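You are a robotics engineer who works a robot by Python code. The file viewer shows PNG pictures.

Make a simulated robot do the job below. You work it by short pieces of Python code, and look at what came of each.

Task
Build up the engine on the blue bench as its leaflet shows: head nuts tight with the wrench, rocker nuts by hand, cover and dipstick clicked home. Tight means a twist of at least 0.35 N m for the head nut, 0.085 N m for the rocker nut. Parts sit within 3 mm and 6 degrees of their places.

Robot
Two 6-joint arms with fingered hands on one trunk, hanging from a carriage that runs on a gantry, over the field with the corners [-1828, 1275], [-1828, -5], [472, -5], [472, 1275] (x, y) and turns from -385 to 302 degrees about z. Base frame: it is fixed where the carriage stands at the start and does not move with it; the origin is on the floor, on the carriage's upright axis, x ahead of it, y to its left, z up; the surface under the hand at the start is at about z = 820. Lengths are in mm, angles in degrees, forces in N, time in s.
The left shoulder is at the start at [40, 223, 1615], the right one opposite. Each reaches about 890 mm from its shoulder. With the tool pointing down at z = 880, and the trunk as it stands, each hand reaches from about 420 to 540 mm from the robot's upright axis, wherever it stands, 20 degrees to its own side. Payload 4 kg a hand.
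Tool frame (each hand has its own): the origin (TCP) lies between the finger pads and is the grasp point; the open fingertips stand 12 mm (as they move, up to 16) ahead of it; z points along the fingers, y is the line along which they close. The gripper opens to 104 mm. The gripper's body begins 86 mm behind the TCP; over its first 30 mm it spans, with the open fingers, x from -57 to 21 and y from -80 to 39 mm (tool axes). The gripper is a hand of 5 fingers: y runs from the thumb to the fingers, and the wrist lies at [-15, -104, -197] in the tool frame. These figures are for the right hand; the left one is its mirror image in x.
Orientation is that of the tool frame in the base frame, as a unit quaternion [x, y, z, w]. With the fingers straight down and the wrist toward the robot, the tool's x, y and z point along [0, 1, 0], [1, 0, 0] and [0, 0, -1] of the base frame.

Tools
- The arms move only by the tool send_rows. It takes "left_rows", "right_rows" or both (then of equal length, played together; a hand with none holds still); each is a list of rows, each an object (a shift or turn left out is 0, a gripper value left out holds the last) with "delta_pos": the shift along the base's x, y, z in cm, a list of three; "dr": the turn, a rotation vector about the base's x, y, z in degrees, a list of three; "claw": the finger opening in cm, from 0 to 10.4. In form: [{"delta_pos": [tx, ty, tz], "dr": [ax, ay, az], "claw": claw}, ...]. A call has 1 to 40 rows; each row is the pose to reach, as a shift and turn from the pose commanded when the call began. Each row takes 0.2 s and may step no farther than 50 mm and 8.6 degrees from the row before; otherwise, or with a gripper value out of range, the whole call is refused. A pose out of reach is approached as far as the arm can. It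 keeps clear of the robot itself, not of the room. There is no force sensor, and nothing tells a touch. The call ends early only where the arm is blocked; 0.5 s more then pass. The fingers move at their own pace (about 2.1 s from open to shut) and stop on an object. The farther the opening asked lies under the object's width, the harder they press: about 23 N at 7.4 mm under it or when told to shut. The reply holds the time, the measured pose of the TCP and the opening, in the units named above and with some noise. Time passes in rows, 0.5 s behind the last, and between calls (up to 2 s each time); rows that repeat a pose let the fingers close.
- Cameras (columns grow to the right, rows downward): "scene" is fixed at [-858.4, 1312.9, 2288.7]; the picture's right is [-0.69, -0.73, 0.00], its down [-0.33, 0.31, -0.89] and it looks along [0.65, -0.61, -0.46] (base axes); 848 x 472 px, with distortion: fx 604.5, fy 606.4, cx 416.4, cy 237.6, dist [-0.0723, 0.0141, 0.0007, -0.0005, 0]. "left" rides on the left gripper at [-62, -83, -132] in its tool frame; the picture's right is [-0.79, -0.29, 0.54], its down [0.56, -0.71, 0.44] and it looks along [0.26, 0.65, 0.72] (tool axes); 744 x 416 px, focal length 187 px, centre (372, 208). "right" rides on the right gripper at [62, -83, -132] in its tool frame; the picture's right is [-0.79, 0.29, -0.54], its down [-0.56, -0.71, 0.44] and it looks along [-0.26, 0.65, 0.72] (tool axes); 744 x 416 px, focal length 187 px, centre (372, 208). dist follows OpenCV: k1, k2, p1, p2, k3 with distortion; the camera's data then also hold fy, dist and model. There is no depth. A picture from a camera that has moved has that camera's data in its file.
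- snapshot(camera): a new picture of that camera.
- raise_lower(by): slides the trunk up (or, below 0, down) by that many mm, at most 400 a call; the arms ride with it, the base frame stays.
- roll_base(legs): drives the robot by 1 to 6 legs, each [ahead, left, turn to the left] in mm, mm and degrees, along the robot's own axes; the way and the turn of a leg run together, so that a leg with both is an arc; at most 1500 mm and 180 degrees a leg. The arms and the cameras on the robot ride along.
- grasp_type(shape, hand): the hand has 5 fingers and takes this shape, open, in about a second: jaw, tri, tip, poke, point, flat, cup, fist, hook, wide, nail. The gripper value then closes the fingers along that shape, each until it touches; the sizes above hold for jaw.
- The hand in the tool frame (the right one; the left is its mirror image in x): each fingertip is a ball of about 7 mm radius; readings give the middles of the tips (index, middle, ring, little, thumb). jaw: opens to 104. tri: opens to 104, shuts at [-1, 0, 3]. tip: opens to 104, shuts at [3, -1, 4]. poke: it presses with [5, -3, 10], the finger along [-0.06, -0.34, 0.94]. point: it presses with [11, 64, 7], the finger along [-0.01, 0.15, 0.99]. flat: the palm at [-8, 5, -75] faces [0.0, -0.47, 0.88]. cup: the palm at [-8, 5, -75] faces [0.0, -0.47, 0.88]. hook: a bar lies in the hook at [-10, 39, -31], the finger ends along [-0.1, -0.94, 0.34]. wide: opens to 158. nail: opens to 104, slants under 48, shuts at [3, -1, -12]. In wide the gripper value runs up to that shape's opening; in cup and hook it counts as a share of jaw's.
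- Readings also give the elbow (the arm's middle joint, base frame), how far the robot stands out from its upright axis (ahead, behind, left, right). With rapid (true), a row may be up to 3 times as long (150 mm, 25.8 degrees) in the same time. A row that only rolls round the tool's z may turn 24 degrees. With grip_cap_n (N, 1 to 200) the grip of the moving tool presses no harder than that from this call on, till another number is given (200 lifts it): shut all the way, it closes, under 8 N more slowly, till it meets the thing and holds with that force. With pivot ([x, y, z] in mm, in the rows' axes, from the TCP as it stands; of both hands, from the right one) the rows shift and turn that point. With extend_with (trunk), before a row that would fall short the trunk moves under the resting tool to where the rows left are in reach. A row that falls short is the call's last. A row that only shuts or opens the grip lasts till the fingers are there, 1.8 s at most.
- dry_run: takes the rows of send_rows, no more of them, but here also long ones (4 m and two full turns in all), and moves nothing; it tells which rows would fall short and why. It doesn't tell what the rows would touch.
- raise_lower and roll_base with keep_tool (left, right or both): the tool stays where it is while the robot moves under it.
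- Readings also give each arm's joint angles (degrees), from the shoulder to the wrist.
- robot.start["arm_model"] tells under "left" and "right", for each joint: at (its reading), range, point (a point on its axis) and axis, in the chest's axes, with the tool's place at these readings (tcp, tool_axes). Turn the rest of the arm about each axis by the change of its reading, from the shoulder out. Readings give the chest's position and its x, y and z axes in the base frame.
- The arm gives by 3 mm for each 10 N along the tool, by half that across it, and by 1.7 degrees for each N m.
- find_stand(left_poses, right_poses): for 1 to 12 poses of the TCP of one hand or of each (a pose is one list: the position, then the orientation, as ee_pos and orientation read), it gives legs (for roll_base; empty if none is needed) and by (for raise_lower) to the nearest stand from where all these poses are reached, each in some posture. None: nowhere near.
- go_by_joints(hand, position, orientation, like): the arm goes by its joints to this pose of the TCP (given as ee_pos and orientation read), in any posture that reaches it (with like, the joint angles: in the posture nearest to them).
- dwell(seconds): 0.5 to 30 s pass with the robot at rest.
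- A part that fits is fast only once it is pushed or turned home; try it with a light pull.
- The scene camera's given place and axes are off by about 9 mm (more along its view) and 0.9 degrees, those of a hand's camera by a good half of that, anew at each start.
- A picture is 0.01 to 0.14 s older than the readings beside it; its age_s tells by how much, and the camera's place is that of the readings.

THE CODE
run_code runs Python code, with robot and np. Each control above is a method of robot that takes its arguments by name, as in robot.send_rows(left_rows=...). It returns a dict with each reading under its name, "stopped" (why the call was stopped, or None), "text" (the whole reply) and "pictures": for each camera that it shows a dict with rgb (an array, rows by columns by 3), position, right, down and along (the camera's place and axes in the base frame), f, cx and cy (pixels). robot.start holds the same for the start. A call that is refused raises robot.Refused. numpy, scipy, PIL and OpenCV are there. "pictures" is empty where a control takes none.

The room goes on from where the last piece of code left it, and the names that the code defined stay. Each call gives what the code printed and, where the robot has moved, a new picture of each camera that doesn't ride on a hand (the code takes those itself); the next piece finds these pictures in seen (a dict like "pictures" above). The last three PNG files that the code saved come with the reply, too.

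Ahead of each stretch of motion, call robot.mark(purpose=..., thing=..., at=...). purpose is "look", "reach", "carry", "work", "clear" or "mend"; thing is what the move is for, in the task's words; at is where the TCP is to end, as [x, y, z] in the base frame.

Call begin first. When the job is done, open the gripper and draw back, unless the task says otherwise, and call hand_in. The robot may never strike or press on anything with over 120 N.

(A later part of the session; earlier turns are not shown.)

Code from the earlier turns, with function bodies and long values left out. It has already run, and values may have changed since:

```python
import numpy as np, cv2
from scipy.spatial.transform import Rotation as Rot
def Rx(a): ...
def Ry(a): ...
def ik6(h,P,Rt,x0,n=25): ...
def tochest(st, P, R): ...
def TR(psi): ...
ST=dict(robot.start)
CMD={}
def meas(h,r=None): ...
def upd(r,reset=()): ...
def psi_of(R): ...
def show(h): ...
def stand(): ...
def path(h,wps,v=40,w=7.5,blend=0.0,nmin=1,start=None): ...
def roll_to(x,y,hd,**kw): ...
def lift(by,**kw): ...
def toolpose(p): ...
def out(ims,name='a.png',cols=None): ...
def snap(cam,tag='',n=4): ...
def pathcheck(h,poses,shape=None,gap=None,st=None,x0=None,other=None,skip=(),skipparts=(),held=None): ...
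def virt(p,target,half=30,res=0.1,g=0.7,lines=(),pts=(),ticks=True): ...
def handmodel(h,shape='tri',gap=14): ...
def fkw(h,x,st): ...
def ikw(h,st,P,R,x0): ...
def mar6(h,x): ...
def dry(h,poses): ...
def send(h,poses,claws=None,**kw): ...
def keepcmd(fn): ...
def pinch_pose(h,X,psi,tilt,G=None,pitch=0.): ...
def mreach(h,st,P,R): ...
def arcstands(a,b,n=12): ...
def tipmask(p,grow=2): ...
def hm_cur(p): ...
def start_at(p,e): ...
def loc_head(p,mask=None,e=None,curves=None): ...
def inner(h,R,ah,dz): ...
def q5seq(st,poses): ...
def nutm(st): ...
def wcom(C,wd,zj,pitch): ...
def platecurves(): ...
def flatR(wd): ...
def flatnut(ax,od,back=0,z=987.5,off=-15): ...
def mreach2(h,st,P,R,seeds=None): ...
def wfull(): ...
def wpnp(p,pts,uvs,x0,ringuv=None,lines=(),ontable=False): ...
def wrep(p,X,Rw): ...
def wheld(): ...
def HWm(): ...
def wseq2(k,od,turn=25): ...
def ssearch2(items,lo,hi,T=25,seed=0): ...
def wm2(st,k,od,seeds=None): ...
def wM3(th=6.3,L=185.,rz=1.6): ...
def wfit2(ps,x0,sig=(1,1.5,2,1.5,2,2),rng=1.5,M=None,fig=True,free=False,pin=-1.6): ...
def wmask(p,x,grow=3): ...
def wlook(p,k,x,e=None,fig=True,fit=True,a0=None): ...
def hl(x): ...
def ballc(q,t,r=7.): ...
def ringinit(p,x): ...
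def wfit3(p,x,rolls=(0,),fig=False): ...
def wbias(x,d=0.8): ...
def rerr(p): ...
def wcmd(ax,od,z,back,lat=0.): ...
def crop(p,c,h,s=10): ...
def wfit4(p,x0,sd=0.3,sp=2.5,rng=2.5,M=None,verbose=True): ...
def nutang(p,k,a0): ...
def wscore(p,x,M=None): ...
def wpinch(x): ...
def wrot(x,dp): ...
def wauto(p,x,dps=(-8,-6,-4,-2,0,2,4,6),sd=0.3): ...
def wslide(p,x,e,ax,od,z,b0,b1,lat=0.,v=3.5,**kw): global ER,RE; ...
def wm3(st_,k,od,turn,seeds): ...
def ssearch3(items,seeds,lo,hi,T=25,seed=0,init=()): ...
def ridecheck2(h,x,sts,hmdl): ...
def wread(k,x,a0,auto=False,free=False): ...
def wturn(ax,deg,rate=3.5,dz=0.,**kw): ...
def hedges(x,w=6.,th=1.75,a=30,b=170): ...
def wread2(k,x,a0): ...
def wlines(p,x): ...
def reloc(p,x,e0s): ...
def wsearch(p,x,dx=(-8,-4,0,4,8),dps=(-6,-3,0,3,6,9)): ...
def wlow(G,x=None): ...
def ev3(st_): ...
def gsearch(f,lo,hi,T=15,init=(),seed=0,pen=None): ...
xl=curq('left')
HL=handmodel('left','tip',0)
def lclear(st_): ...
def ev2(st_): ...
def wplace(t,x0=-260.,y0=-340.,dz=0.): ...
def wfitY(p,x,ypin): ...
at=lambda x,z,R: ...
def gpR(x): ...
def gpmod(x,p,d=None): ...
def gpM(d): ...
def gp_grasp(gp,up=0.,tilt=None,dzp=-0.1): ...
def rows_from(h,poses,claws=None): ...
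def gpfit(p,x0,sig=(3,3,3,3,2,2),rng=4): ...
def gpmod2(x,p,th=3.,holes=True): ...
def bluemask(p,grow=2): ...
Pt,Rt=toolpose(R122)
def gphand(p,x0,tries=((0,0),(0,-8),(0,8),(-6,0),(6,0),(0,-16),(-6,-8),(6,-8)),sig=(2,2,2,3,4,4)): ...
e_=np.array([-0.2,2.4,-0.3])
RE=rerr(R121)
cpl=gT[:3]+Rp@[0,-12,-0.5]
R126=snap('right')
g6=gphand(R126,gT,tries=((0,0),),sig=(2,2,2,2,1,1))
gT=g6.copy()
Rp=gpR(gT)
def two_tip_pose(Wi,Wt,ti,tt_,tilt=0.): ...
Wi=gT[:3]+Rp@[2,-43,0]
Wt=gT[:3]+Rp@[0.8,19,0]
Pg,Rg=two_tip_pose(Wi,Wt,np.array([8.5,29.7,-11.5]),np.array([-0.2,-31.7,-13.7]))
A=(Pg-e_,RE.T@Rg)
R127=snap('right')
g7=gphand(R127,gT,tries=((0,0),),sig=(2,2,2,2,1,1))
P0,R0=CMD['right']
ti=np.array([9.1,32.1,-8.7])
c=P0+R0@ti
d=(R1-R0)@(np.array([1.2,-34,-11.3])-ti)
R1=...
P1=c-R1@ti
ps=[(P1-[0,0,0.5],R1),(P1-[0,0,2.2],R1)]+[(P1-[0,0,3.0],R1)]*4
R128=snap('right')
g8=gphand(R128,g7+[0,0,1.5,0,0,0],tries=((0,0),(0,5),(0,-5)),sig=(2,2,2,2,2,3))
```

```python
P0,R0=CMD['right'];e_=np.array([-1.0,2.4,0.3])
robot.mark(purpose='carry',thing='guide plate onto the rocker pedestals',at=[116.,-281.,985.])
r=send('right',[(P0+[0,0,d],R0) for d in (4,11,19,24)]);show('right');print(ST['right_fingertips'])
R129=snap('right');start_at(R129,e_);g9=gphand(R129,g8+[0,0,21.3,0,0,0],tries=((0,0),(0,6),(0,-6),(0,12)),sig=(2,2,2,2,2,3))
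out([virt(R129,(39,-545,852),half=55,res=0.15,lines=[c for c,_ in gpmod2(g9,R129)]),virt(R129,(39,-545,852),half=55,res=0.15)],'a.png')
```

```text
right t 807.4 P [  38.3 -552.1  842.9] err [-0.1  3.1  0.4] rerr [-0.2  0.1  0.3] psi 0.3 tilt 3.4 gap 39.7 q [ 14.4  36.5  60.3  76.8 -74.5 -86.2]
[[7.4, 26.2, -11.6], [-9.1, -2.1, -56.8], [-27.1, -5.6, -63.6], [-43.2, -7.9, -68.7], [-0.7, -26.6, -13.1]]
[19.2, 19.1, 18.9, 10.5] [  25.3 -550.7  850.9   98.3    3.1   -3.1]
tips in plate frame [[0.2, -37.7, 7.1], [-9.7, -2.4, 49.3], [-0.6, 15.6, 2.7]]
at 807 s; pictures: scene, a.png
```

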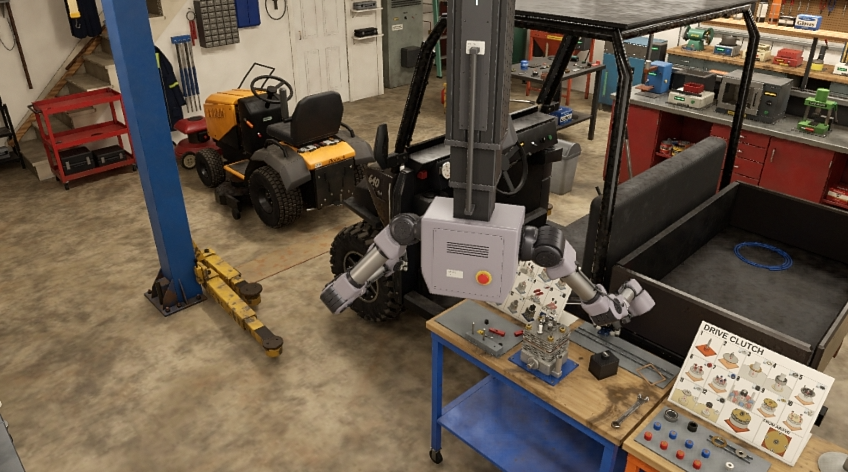

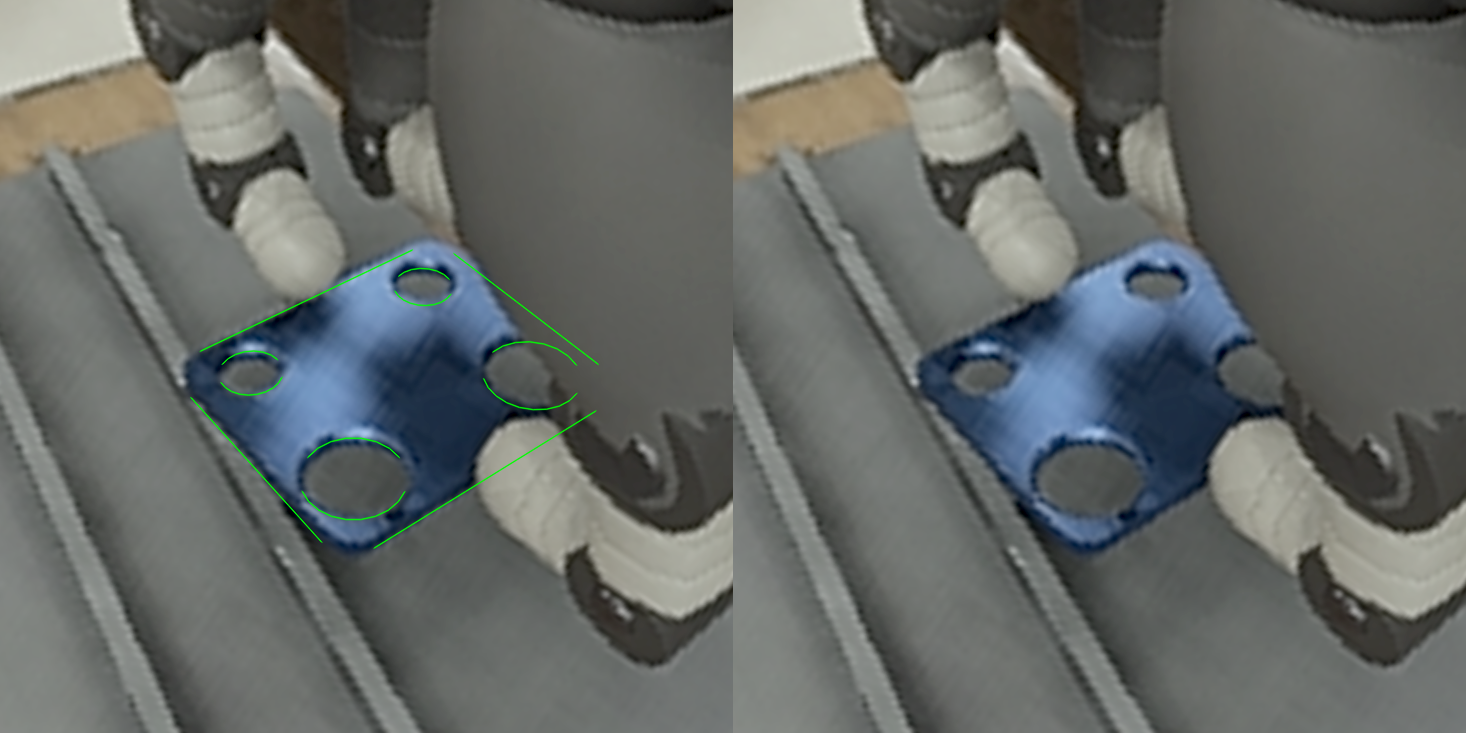

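```python
upd(robot.dwell(seconds=1.0));print(ST['right_finger_gap'],ST['right_fingertips'])
R130=snap('right');start_at(R130,e_);g10=gphand(R130,g9,tries=((0,0),),sig=(2,2,2,2,2,3))
a=crop(R129,(372,232),(45,45),8);b=crop(R130,(372,232),(45,45),8)
out([a,b],'a.png')
print(np.abs(R129['rgb'][200:270,330:410].astype(int)-R130['rgb'][200:270,330:410]).mean())
```

```text
39.7 [[7.4, 26.2, -11.6], [-9.1, -2.1, -56.8], [-27.1, -5.6, -63.6], [-43.2, -7.9, -68.7], [-0.7, -26.6, -13.1]]
[18.3] [  25.5 -550.8  850.2   98.5    2.8   -3.8]
tips in plate frame [[0.4, -37.4, 7.5], [-9.0, -2.4, 50.0], [-0.3, 15.8, 3.3]]
2.962142857142857
at 808 s; pictures: scene, a.png
```

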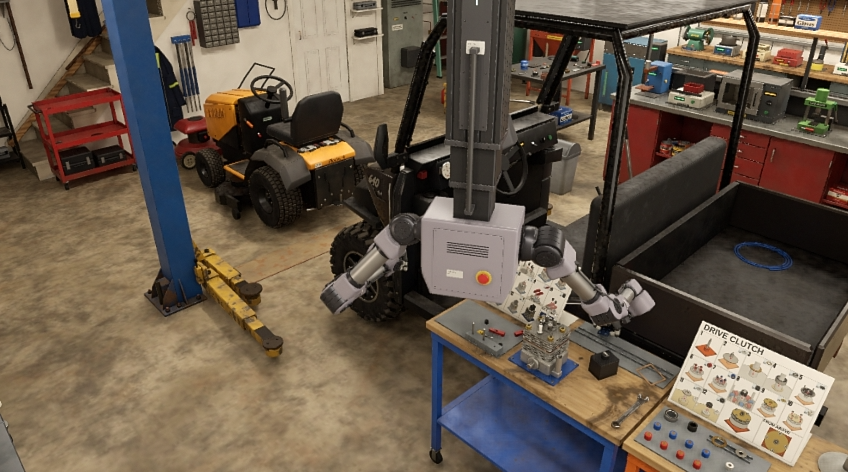

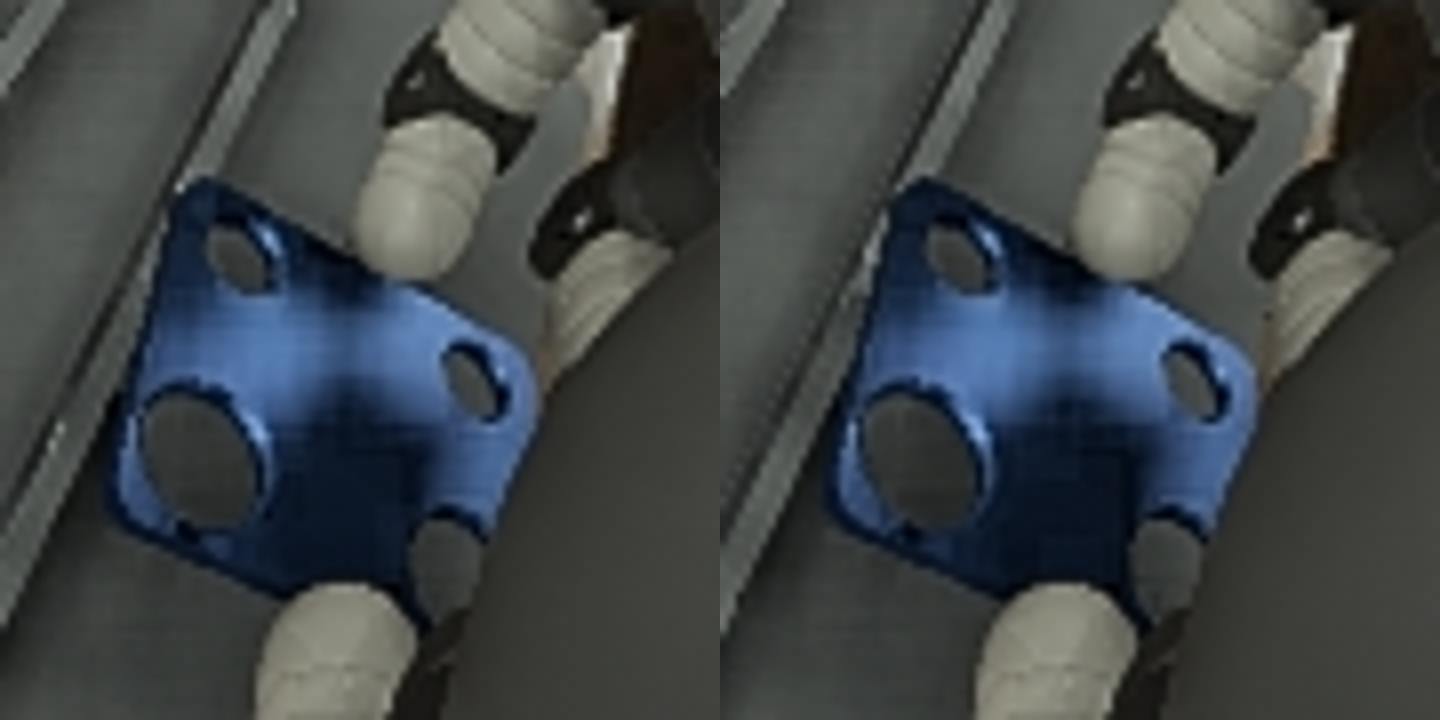

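```python
TG={'rod1':(341,-166,890),'rod2':(397,-165.5,890),'rk1':(349,-257,836),'rk2':(276,-327,836),'blk1':(423,-281,840),'blk2':(284,-201,840),'dip':(395,-195,836),'L':(133,-275,1030),'R':(99,-275,1030),'Lhi':(133,-295,1100),'tube':(29,-214,950)}
def table(h,st_):
    psis=range(-240,61,30);print(st_,'     ',' '.join('%4d'%a for a in psis))
    for k,P in TG.items(): print('%-34s'%k,' '.join('%4d'%max(-9,mreach(h,st_,np.array(P,float),TR(a))[0]) for a in psis))
table('right',(425,328,-65,1494));table('right',(465,280,-60,1460));table('right',(465,250,-75,1450))
```

```text
(425, 328, -65, 1494)       -240 -210 -180 -150 -120  -90  -60  -30    0   30   60
rod1                                 -3    4    1    0    2    7   15   24   27   22    9
rod2                                 -6    0   -3   -4   -3    0    7   15   20   19   11
rk1                                  -9   -9   -5    6    8   12   17   20    8   -6   -9
rk2                                  -9   -9   -9    0    7   12   14   -2   -9   -9   -9
blk1                                 -9   -9   -9   -9    4    6   11   14   -2   -9   -9
blk2                                 -2    2    9    9   11   16   23   28   21   11   -2
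dip                                  -9   -4    0    0    1    4    9   16   20    9   -4
L                                    -9   -3    7   21   39   39   29   35   27    8   -4
R                                    -7   -2    8   23   40   37   22   33   25    8   -2
Lhi                                  -9   -9    0   12   29   33   26   37   29    2   -9
tube                                  3    9   21   34   36   16    8   27   19    9    0
(465, 280, -60, 1460)       -240 -210 -180 -150 -120  -90  -60  -30    0   30   60
rod1                                 -9   -2    5    3    6   13   24   32   38   28    6
rod2                                 -9   -1    0   -2   -1    4   13   25   32   23    3
rk1                                  -1   11   10   10   13   18   26   33   27   20   11
rk2                                  -7   -2   11   19   24   27   25   24   13   -5   -9
blk1                                 -6    0    6    5    7   11   17   25   24   15   -1
blk2                                 -1    8   14   14   17   24   22   29   33   28   12
dip                                  -5    6    2    1    3    8   16   25   30   28   12
L                                    -9   -9   -1   19   -5   -9   -9   -6   11   28    2
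R                                    -9   -9    3   29   -9   -9   -9   -9    5   27    2
Lhi                                  -9   -9   -9   -2   -9   -9   -9   -9   -8   27   -3
tube                                  0    9   24   15   -9   -9   -9   -9   23   21   13
(465, 250, -75, 1450)       -240 -210 -180 -150 -120  -90  -60  -30    0   30   60
rod1                                 -7   -5   -9   -9   -8   -2    8   18   22   10   -5
rod2                                 -5   -9   -6   -9   -7    0   -2    7   12    9   -3
rk1                                  -2    0   -1   -2    0    4   11   18   20   16    2
rk2                                  -9   -5    5    7   10   15   22   22   10   -6   -9
blk1                                 -9   -5   -6   -7   -5   -2    2    9   12    8   -5
blk2                                  4    3    1    1    4   10   19   27   29   17    5
dip                                  -3   -6   -9   -9   -8   -5    1    9   13   12    7
L                                    -9   -9    2   16   29   27   30   39   28    1   -9
R                                    -9   -9    2   17   29   29   20   40   28    1   -9
Lhi                                  -9   -9   -6    6   21   21   -1   36   23   -4   -9
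tube                                 -8    1   15   35   35   16    3   32   28   11   -4
at 808 s; pictures: none, as the robot has not moved
```

```python
def mm(st_,P,a): return mreach('right',st_,np.array(P,float),TR(a))
def evAll(st_):
    L=[mm(st_,(116,-281,990),-98),mm(st_,(116,-281,1060),-98),mm(st_,(397,-165,890),-30),mm(st_,(397,-165,960),-30),mm(st_,(133,-295,1090),-135),mm(st_,(99,-295,1090),-135),
       mm(st_,(349,-257,836),-90),mm(st_,(133,-269,1055),0),mm(st_,(423,-281,840),-30),mm(st_,(133,-269,1045),-60),mm(st_,(99,-269,1045),-60),mm(st_,(133,-269,1045),-130)]
    a=[mm(st_,(276,-327,836),0),mm(st_,(99,-269,1050),-180)];b=[mm(st_,(276,-327,836),-180),mm(st_,(99,-269,1050),0)]
    L+=a if min(v[0] for v in a)>min(v[0] for v in b) else b
    return [v[0] for v in L],[L[0][1],L[-2][1],L[-1][1]]
res=gsearch(evAll,(350,200,-90,1420),(470,380,-45,1560),T=40,init=[(425,328,-65,1494),(465,280,-60,1460),(445,300,-62,1470)])
```

```text
578 3.7 [ 423.  210.  -67. 1536.] [36. 27.  6.  4. 24. 27.  6. 41. 10. 17.  5. 30.  5.  5.] [[-28, 32, 105, -1, -48, 54], [26, 17, 31, 61, -63, -106], [-7, 21, 103, -14, -110, 109]]
578 3.6 [ 413.  216.  -66. 1536.] [37. 26.  6.  4. 23. 26.  6. 41. 10. 17.  4. 30.  6.  4.] [[-28, 32, 105, -2, -49, 55], [25, 18, 32, 61, -62, -105], [-7, 21, 103, -14, -111, 111]]
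at 808 s; pictures: none, as the robot has not moved
```

```python
def evB(st_):
    L=[mm(st_,(116,-281,990),-98),mm(st_,(116,-281,1060),-98),mm(st_,(397,-165,890),-30),mm(st_,(397,-165,960),-30),mm(st_,(133,-295,1090),-135),mm(st_,(99,-295,1090),-135),mm(st_,(99,-295,1090),-45),
       mm(st_,(349,-257,836),-90),mm(st_,(133,-269,1055),0),mm(st_,(423,-281,840),-30),mm(st_,(133,-269,1045),-60),mm(st_,(99,-269,1045),-60),mm(st_,(133,-269,1045),-130)]
    return [v[0] for v in L],[L[0][1],L[2][1]]
res=gsearch(evB,(350,200,-90,1420),(470,400,-45,1560),T=30,init=[(425,328,-65,1494),(465,320,-65,1480)])
```

```text
559 16.3 [ 470.  351.  -67. 1460.] [37. 40. 22. 25. 22. 26. 34. 16. 25. 17. 26. 17. 30.] [[-9, 45, 93, 21, -54, 43], [-2, 11, 96, 34, -64, -40]]
559 16.2 [ 470.  355.  -66. 1456.] [37. 41. 23. 26. 22. 26. 34. 17. 25. 17. 26. 16. 30.] [[-9, 46, 93, 21, -54, 43], [-2, 12, 96, 34, -64, -40]]
at 808 s; pictures: none, as the robot has not moved
```

```python
SE=(465.,350.,-66.,1460.)
def held_T(p,x,Rf=gpR):
    Pt,Rt=toolpose(p);return (x[:3]-Pt)@Rt,Rt.T@Rf(x)
def tool_for(T_,X,Rw): R=Rw@T_[1].T;return np.array(X,float)-R@T_[0],R
TP=held_T(R130,(g9+g10)/2);print(TP[0])
hp=np.array([[x_,y_,-1.5,9] for x_ in (-17,0,17) for y_ in (1,-12,-25)],float);hp[:,:3]=TP[0]+hp[:,:3]@TP[1].T
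def nailmodel(gap):
    S_,lab=handmodel('right','tip',gap);S_=S_.copy()
    m=np.isin(lab,['indextip','thumbtip']);S_[m,2]-=15.5
    m=np.isin(lab,['index','thumb'])&(S_[:,2]>-21);S_[m,1]+=np.sign(S_[m,1])*8*(3-S_[m,2])/24;S_[m,2]=-12+(S_[m,2]-3)*0.55
    return S_,lab
hn=nailmodel(40);HM=(np.vstack([hn[0],hp]),np.r_[hn[1],['held']*len(hp)])
Gh=tool_for(TP,(116.1,-268.6,1072),np.eye(3));xq=mreach('right',SE,*Gh);print(Gh[0],psi_of(Gh[1]),xq);xq=xq[1]
s0=stand();goal=fkw('right',xq,s0);print(goal[0])
sts=[(*s0[:3],z) for z in np.linspace(s0[3],SE[3],4)]+arcstands((*s0[:3],SE[3]),SE,30)
print(ridecheck2('right',xq,sts,HM),ridecheck2('left',xl,sts,HL))
P0,R0=CMD['right']
ps=path('right',[(P0+[0,0,40],R0),goal],v=30,w=6.5,blend=15);print(len(ps),dry('right',ps),pathcheck('right',ps,HM,skip=('guide',)))
```

```text
[  2.1 -11.6  -8.4]
[ 111.9 -280.6 1065.1] -98.00045500183188 (np.float64(37.56113220309037), array([-21.8,  61.5, 106.4,  15.5, -52.9,  64.6]))
[ -60.5 -599.2 1016.7]
(17.8, 'rstudL', 'held') (223.8, 'table', 'thumbtip')
17 (True, 'every row is in reach') {'margin': 37.6, 'clear': (20.0, 'rails', 'held', 0), 'jump': 14, 'n': 17, 'x': array([-21.9,  61.5, 106.4,  15.5, -52.9,  64.6])}
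at 808 s; pictures: scene
```

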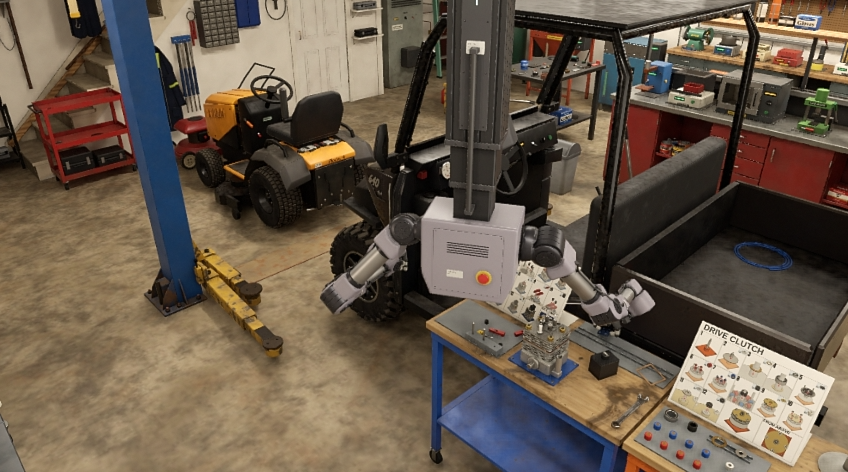

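```python
goal=(goal[0]+[20,75,4],goal[1]);xq=ikw('right',s0,*goal,xq);print(xq.round(),mar6('right',xq),fkw('right',xq,SE)[0],ridecheck2('right',xq,sts,HM))
ps=path('right',[(P0+[0,5,40],R0),goal],v=28,w=6.5,blend=15);print(len(ps),dry('right',ps),pathcheck('right',ps,HM,skip=('guide',)))
r=send('right',ps);show('right')
R131=snap('right');start_at(R131,e_);Pt,Rt=toolpose(R131)
def gp_from(Pt,Rt,T_):
    R=Rt@T_[1];a=Rot.from_matrix(R).as_euler('ZXY',degrees=True);return np.r_[Pt+Rt@T_[0],a]
g11=gphand(R131,gp_from(Pt,Rt,TP),tries=((0,0),(0,6),(0,-6)),sig=(2,2,2,2,2,3))
out([crop(R130,(372,232),(45,45),8),crop(R131,(372,232),(45,45),8)],'a.png')
```

```text
Traceback (most recent call last):
  File "code480", line 1, in <module>
    goal=(goal[0]+[20,75,4],goal[1]);xq=ikw('right',s0,*goal,xq);print(xq.round(),mar6('right',xq),fkw('right',xq,SE)[0],ridecheck2('right',xq,sts,HM))
                                        ~~~^^^^^^^^^^^^^^^^^^^^^
  File "code59", line 36, in ikw
    p,r=tochest(st,P,R);x,e=ik6(h,p,r,x0,60);assert e<0.5,('ik',e);return x
                                                    ^^^^^
AssertionError: ('ik', np.float64(24.651960903910936))
at 808 s; pictures: none, as the robot has not moved
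```

```python
xq0=mreach('right',SE,*Gh)[1];g0=fkw('right',xq0,s0)
for d in ((0,45,0),(-40,60,0),(-70,70,0),(-100,70,0),(20,75,-30),(60,60,0),(100,60,0)):
    x_,e=ik6('right',*tochest(s0,g0[0]+d,g0[1]),xq0,60);print(d,round(e,1),x_.round(),round(mar6('right',x_)),fkw('right',x_,SE)[0].round(),ridecheck2('right',x_,sts,HM))
```

```text
(0, 45, 0) 13.2 [-36.  69. 114.   9. -50.  81.] 30 [ 138. -234. 1057.] (9.2, 'rstudR', 'held')
(-40, 60, 0) 81.3 [-30.  59. 115.  16. -57.  65.] 29 [ 148. -207. 1027.] (-10.0, 'rstudL', 'index')
(-70, 70, 0) 129.0 [-35.  62. 116.  20. -51.  65.] 28 [ 158. -179. 1011.] (-11.4, 'pedR', 'held')
(-100, 70, 0) 177.0 [-42.  68. 115.  26. -42.  65.] 24 [ 155. -153.  992.] (-14.7, 'valveR', 'held')
(20, 75, -30) 0.0 [-34.  59. 115.   2. -54.  76.] 29 [ 141. -208. 1035.] (-11.0, 'rstudR', 'held')
(60, 60, 0) 0.0 [-21.  48. 119.   6. -67.  61.] 25 [ 178. -228. 1065.] (17.8, 'rstudL', 'held')
(100, 60, 0) 0.0 [-11.  34. 118.   0. -74.  48.] 26 [ 218. -233. 1065.] (31.7, 'rstudL', 'held')
at 808 s; pictures: none, as the robot has not moved
```

```python
goal=(g0[0]+[62,55,3],g0[1]);xq=ikw('right',s0,*goal,xq0);print(xq.round(),mar6('right',xq),fkw('right',xq,SE)[0],ridecheck2('right',xq,sts,HM))
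ps=path('right',[(P0+[0,2,40],R0),goal],v=28,w=6.5,blend=15);print(len(ps),dry('right',ps),pathcheck('right',ps,HM,skip=('guide',)))
r=send('right',ps);show('right')
R131=snap('right');start_at(R131,e_);Pt,Rt=toolpose(R131)
def gp_from(Pt,Rt,T_):
    R=Rt@T_[1];a=Rot.from_matrix(R).as_euler('ZXY',degrees=True);return np.r_[Pt+Rt@T_[0],a]
g11=gphand(R131,gp_from(Pt,Rt,TP),tries=((0,0),(0,6),(0,-6)),sig=(2,2,2,2,2,3))
out([crop(R130,(372,232),(45,45),8),crop(R131,(372,232),(45,45),8)],'a.png')
```

```text
[-19.  48. 118.   6. -67.  60.] 25.69255643380555 [ 179.9 -233.2 1068.1] (20.8, 'rstudL', 'held')
17 (True, 'every row is in reach') {'margin': 25.7, 'clear': (18.9, 'rails', 'held', 0), 'jump': 14, 'n': 17, 'x': array([-19.3,  47.9, 118.3,   6.2, -67.3,  59.5])}
right t 812.3 P [   1.4 -540.7 1020.6] err [-0.1  3.5  0.9] rerr [-0.1  0.2  0.5] psi -90.8 tilt 7.5 gap 39.5 q [-20.2  48.3 119.1   5.9 -67.2  59.9]
[18.7, 18.7, 18.6] [   1.3 -530.  1025.9    8.3   -0.4    1.7]
tips in plate frame [[1.3, -37.2, 8.1], [-8.8, -2.2, 50.4], [1.7, 16.1, 4.2]]
at 812 s; pictures: scene, a.png
```

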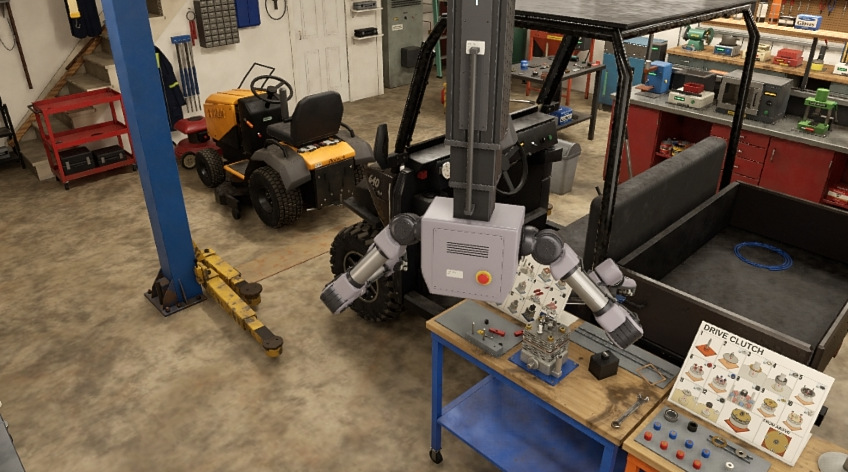

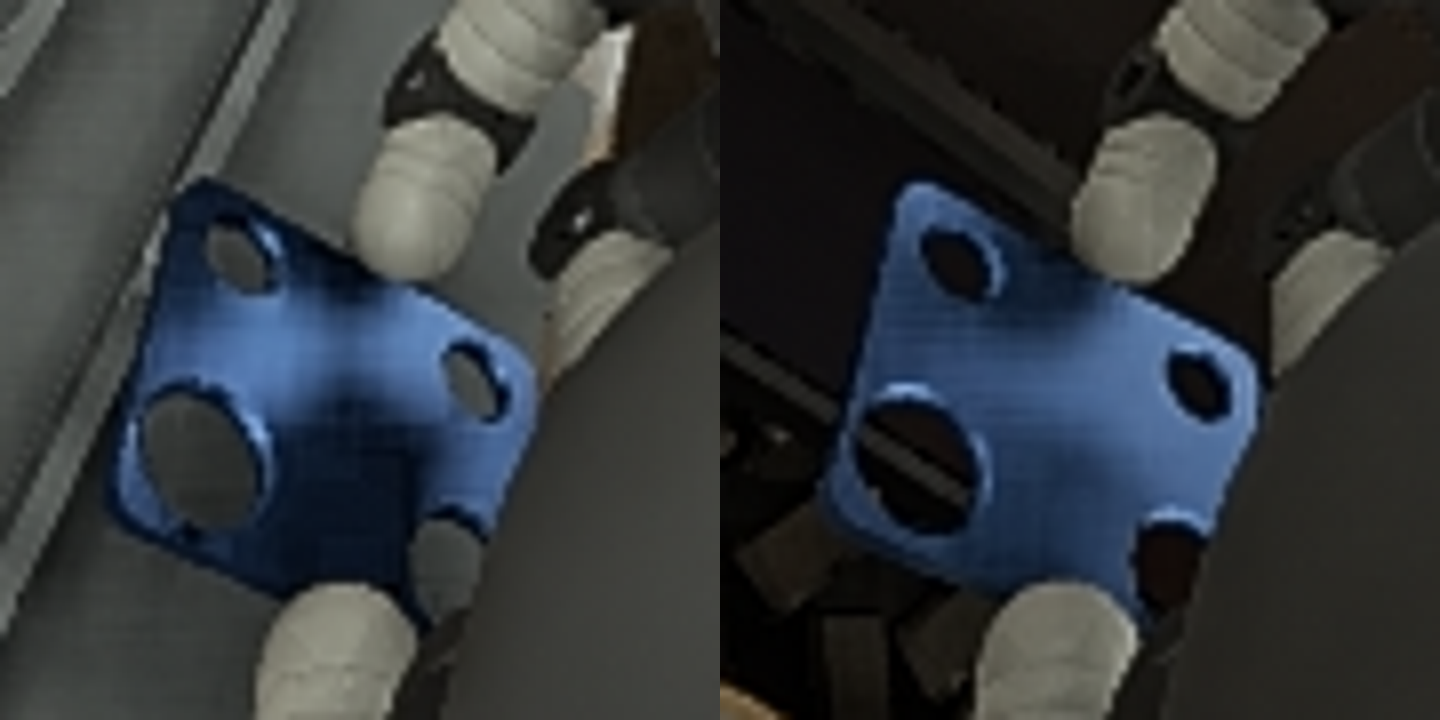

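```python
TP=held_T(R131,g11)
keepcmd(lambda:lift(SE[3]-stand()[3]));keepcmd(lambda:roll_to(*SE[:3]));show('right')
e_=meas('right')[0]-CMD['right'][0];RE=meas('right')[1]@CMD['right'][1].T
def tcmd(T_,X,Rw=np.eye(3)):
    P,R=tool_for(T_,X,Rw);return P-e_,RE.T@R
ps=path('right',[tcmd(TP,(118,-266,1068)),tcmd(TP,(116.1,-268.6,1058))],v=22,w=5,blend=5);print(len(ps),pathcheck('right',ps,HM))
r=send('right',ps);show('right')
def platemask(p):
    m=tipmask(p).copy()>0;return (m&(bluemask(p,3)==0)).astype(np.uint8)
def gplook(X0=None):
    p=snap('right');Pt,Rt=loc_head(p,mask=platemask(p),e=e_)
    g=gphand(p,gp_from(Pt,Rt,TP),tries=((0,0),(0,4),(0,-4)),sig=(1.5,1.5,1.5,2,2,3))
    out([virt(p,g[:3]-[0,12,15],half=55,res=0.14,lines=[c for c,_ in gpmod2(g,p)]+[c for c,_ in hm_cur(p)]),virt(p,g[:3]-[0,12,15],half=55,res=0.14)],'a.png')
    return p,g,Pt-p['cmd'][0]
R132,g12,e_=gplook()
```

```text
stand [ 216.5   69.   -59.3 1458. ]
stand [ 462.3  348.2  -66.1 1457.4]
right t 816.1 P [ 177.2 -231.7 1067.7] err [1.2 2.8 2.2] rerr [-0.   0.1  0.5] psi -97.6 tilt 7.4 gap 37.8 q [-20.2  48.6 119.1   6.2 -67.2  59.9]
6 {'margin': 26.9, 'clear': (2.2, 'rstudR', 'held', 5), 'jump': 4, 'n': 6, 'x': array([-18.3,  56.5, 104.7,  15.4, -54.5,  61.2])}
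right t 817.7 P [ 113.8 -279.9 1052.6] err [1.2 2.9 2.8] rerr [0.1 0.4 0.5] psi -99.2 tilt 6.2 gap 37.8 q [-19.5  57.6 105.7  15.2 -54.4  62.1]
fit [ 0.11 -0.22 -0.06  0.05  0.03  0.  ] sd [0.25 0.26 0.2  0.07 0.07 0.05] n 199 / 261 med 0.21
tool by camera [ 114.5 -281.2 1053.1] minus reading [ 0.7 -1.3  0.5] minus cmd [1.9 1.6 3.3]
[19.6, 19.3, 19.1] [ 117.9 -270.7 1058.3   -0.5    0.8    2.6]
tips in plate frame [[1.1, -36.8, 9.3], [-11.8, -0.7, 50.8], [1.0, 16.6, 5.2]]
at 818 s; pictures: scene, a.png
```

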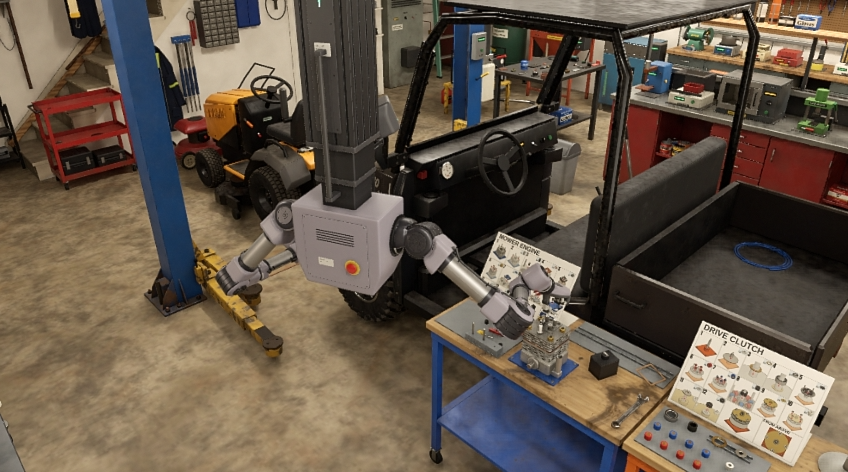

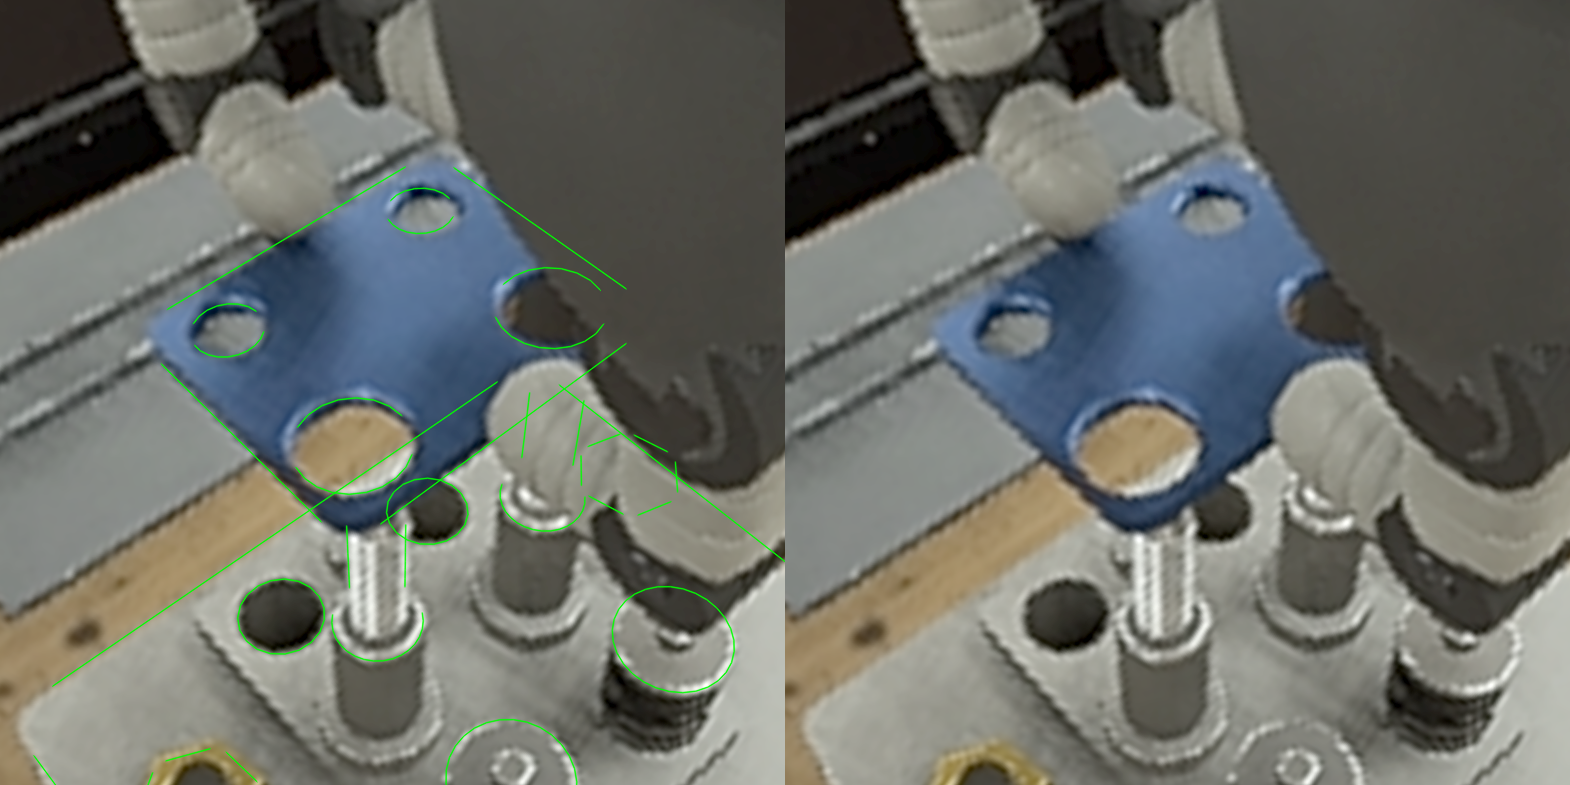

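```python
TP=held_T(R132,g12);RE=rerr(R132)
ps=path('right',[tcmd(TP,(116.1,-268.6,1051)),tcmd(TP,(116.1,-268.6,1023))],v=10,w=3,blend=2);print(len(ps))
r=send('right',ps);show('right')
R133,g13,e_=gplook()
```

```text
5
right t 819.1 P [ 112.1 -278.1 1016.4] err [0.9 2.8 1.9] rerr [-0.1  0.3  0.5] psi -98.9 tilt 6.7 gap 37.8 q [-18.7  52.1 100.6  13.4 -48.   59.3]
fit [-0.01 -0.11  0.14  0.06 -0.01  0.04] sd [0.22 0.23 0.18 0.08 0.08 0.05] n 130 / 180 med 0.21
tool by camera [ 113.1 -279.6 1018. ] minus reading [ 1.  -1.5  1.6] minus cmd [1.9 1.3 3.5]
[19.3, 19.3, 18.8] [ 116.2 -268.7 1023.    -0.5    0.1   -1. ]
tips in plate frame [[1.4, -37.0, 9.7], [-11.2, -0.9, 51.2], [0.9, 16.4, 5.4]]
at 819 s; pictures: scene, a.png
```

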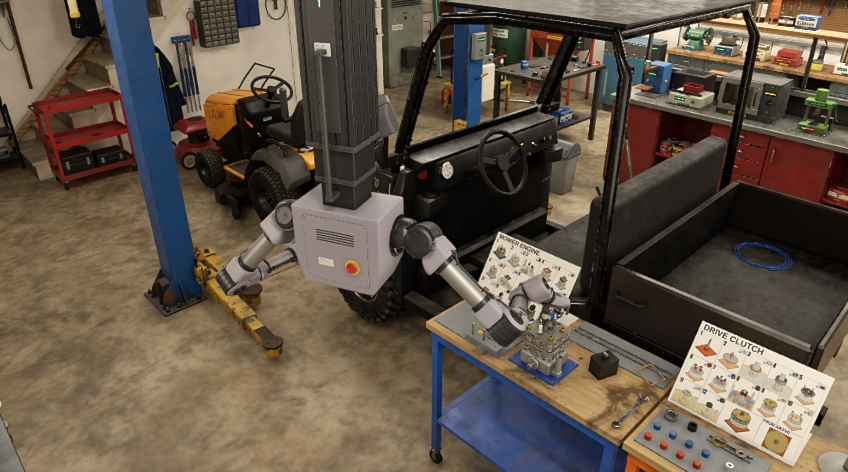

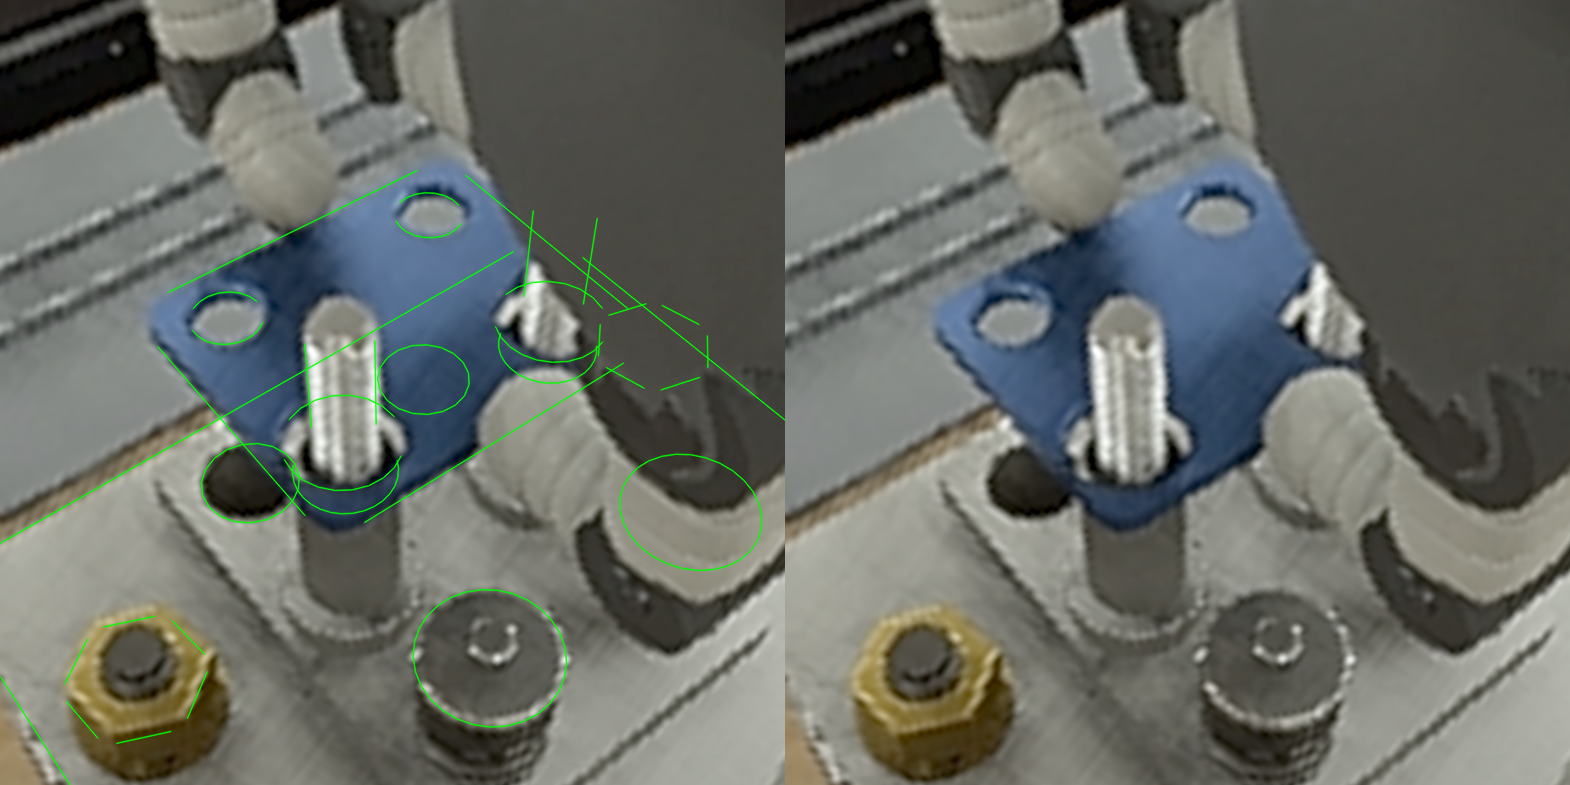

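```python
TP=held_T(R133,g13);RE=rerr(R133)
ps=path('right',[tcmd(TP,(115.7,-269.1,1020))],v=4,w=2)+path('right',[tcmd(TP,(115.7,-269.1,1004.5))],v=4.5,w=2,start=tcmd(TP,(115.7,-269.1,1020)));print(len(ps))
r=send('right',ps);show('right')
R134,g14,e2=gplook()
```

```text
7
right t 820.9 P [ 118.8 -278.4 1005.1] err [8.2 2.9 9. ] rerr [-0.1  0.7  0.7] psi -98.0 tilt 6.9 gap 27.6 q [-16.4  48.1  99.1  11.1 -48.8  55. ]
fit [-0.06 -0.    0.35  0.02 -0.07 -0.02] sd [0.2  0.24 0.2  0.09 0.08 0.05] n 95 / 171 med 0.29
tool by camera [ 112.3 -280.6 1000.1] minus reading [-6.5 -2.2 -5. ] minus cmd [1.6 0.7 4. ]
[10.7, 7.7, 7.2] [ 112.5 -268.1 1004.2   -0.2    2.    -2.5]
tips in plate frame [[4.8, -28.5, 11.4], [-6.7, 0.4, 52.7], [2.4, 10.8, 7.2]]
at 821 s; pictures: scene, a.png
```

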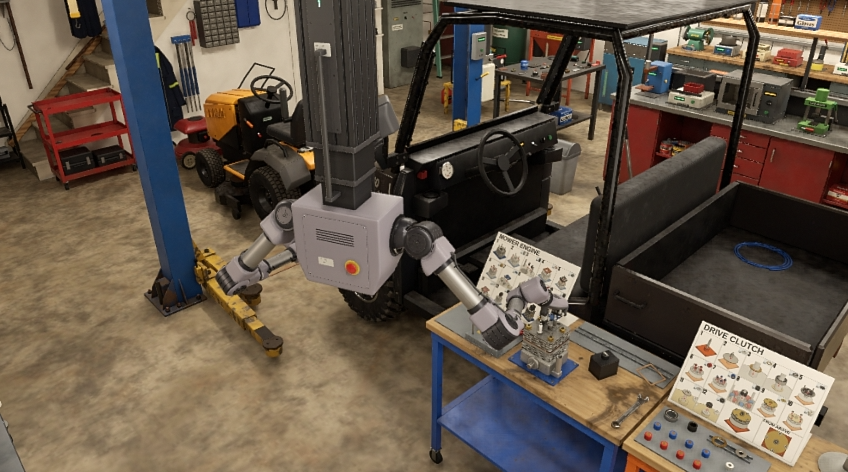

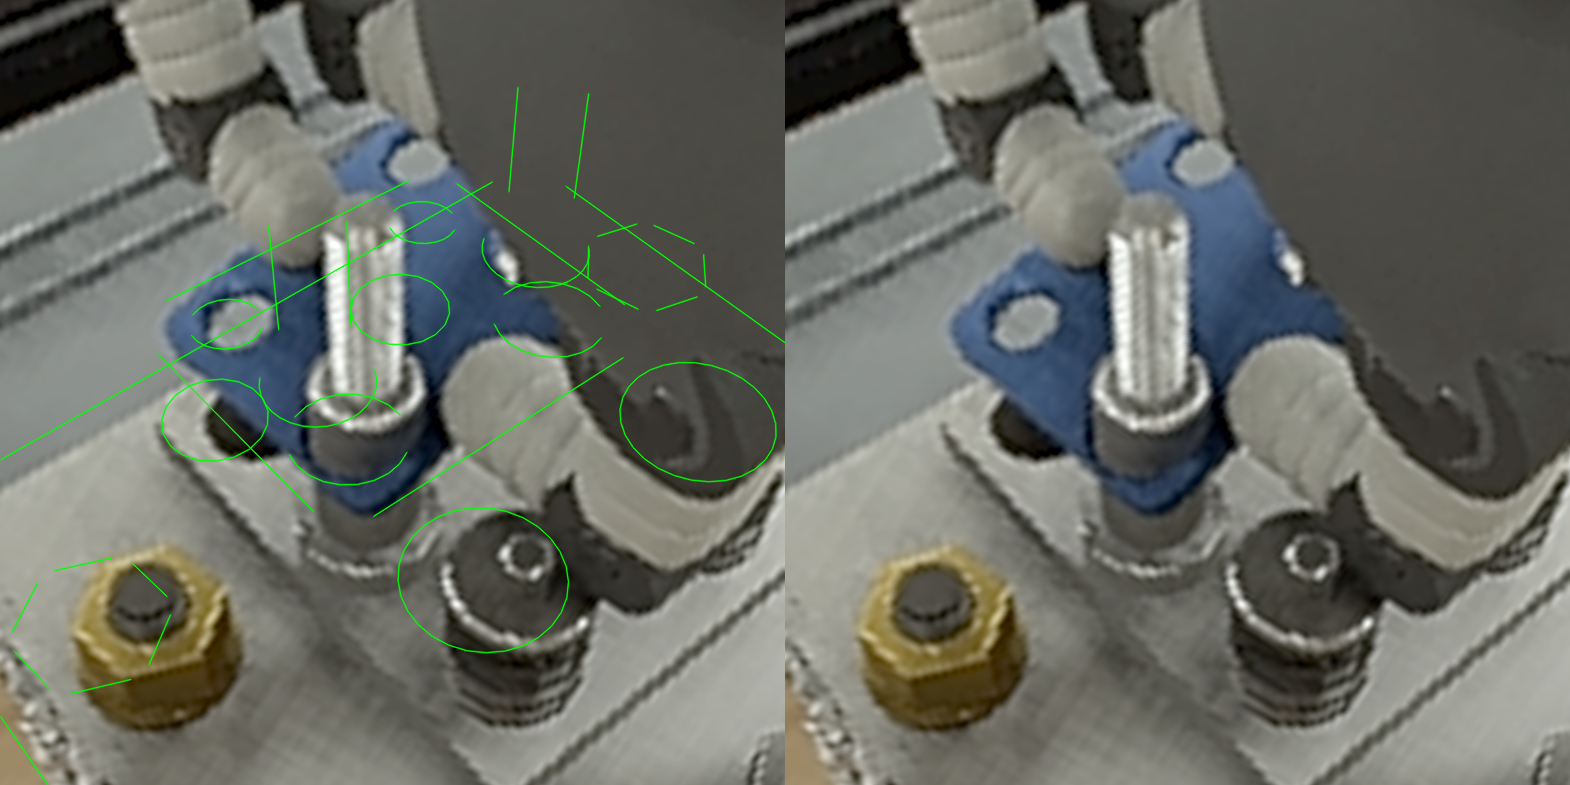

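```python
P0,R0=CMD['right']
robot.mark(purpose='mend',thing='guide plate: it stuck part way down the pedestals',at=[float(v) for v in P0+[4,0,40]])
ps=[(P0+[3,0,8],R0),(P0+[4,0,18],R0),(P0+[4,0,32],R0),(P0+[4,0,40],R0)]
r=send('right',ps,[30]*4);show('right')
R135=snap('right');Pt,Rt=loc_head(R135,mask=platemask(R135),e=np.array([1.9,1.3,3.4]))
g15=gphand(R135,np.r_[116.1,-268.6,1006,0,0,0],tries=((0,0),(8,0),(-8,0),(0,5),(0,-5),(14,0)),sig=(0.7,0.7,5,1.5,6,5))
out([virt(R135,(116,-275,1005),half=55,res=0.14,lines=[c for c,_ in gpmod2(g15,R135)]+[c for c,_ in hm_cur(R135)]),virt(R135,(116,-275,1005),half=55,res=0.14)],'a.png')
```

```text
right t 822.2 P [ 115.9 -277.7 1038.4] err [1.3 3.6 2.3] rerr [0.1 0.3 0.5] psi -98.3 tilt 6.7 gap 29.7 q [-20.2  55.8 104.   14.1 -50.3  61.9]
fit [ 0.08 -0.17 -0.23 -0.03  0.01 -0.14] sd [0.25 0.25 0.22 0.08 0.08 0.05] n 122 / 187 med 0.21
tool by camera [ 116.8 -279.3 1039.6] minus reading [ 0.9 -1.6  1.2] minus cmd [2.1 2.  3.5]
[14.2, 7.5, 7.4, 7.2, 6.7, 6.4] [ 117.4 -269.5 1011.5    0.4   31.3   -7.9]
tips in plate frame [[11.4, -3.9, 51.1], [0.3, 38.8, 63.8], [6.7, 30.7, 24.6]]
at 822 s; pictures: scene, a.png
```

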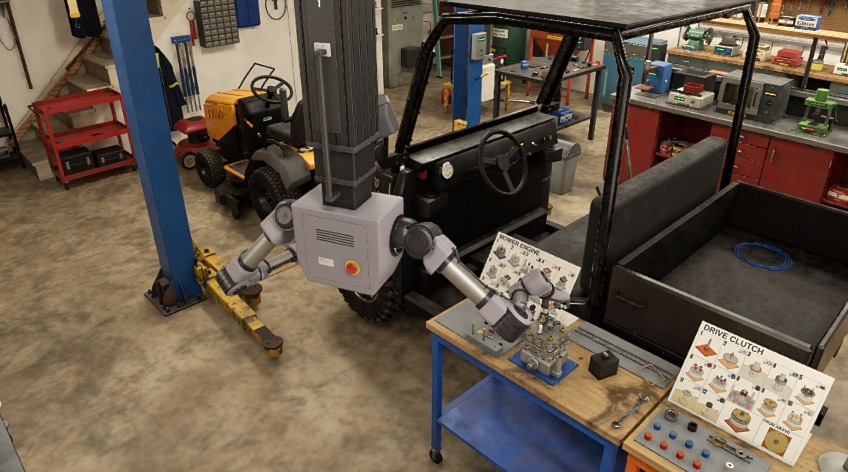

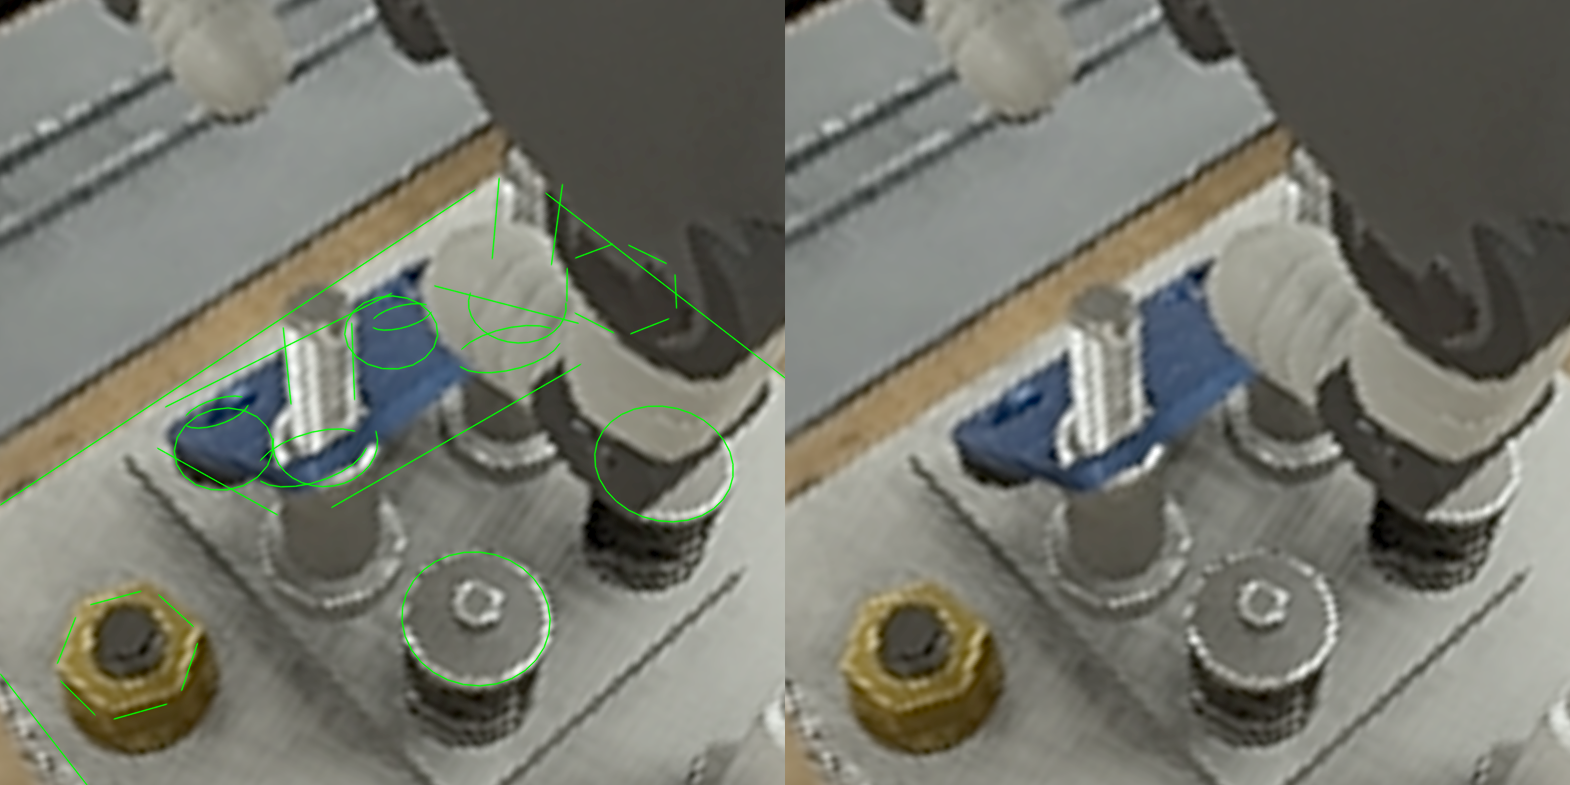

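```python
g15=gphand(R135,np.r_[116.1,-272.5,1014.7,0,36,0],tries=((0,0),(5,0),(-5,0),(0,3),(0,-3),(10,0)),sig=(1,1.5,1.5,2,4,2))
out([virt(R135,(116,-275,1005),half=45,res=0.12,lines=[c for c,_ in gpmod2(g15,R135)]),virt(R135,(116,-275,1005),half=45,res=0.12)],'a.png')
Rp=gpR(g15);print([(g15[:3]+Rp@v).round(1) for v in ([0,-34,-3],[26,-14,-1.5],[-26,-14,-1.5],[0,10,0])])
```

```text
[20.3, 19.1, 16.0, 15.7, 15.2, 15.1] [ 115.7 -272.3 1015.4    1.    40.    -2. ]
tips in plate frame [[7.3, 3.6, 47.2], [-4.9, 47.5, 52.0], [5.6, 33.7, 15.4]]
[array([ 116.3, -296.4,  991.3]), array([ 142. , -282.2, 1006. ]), array([  90. , -281.9, 1004.6]), array([ 115.6, -264.6, 1021.9])]
at 822 s; pictures: a.png
```

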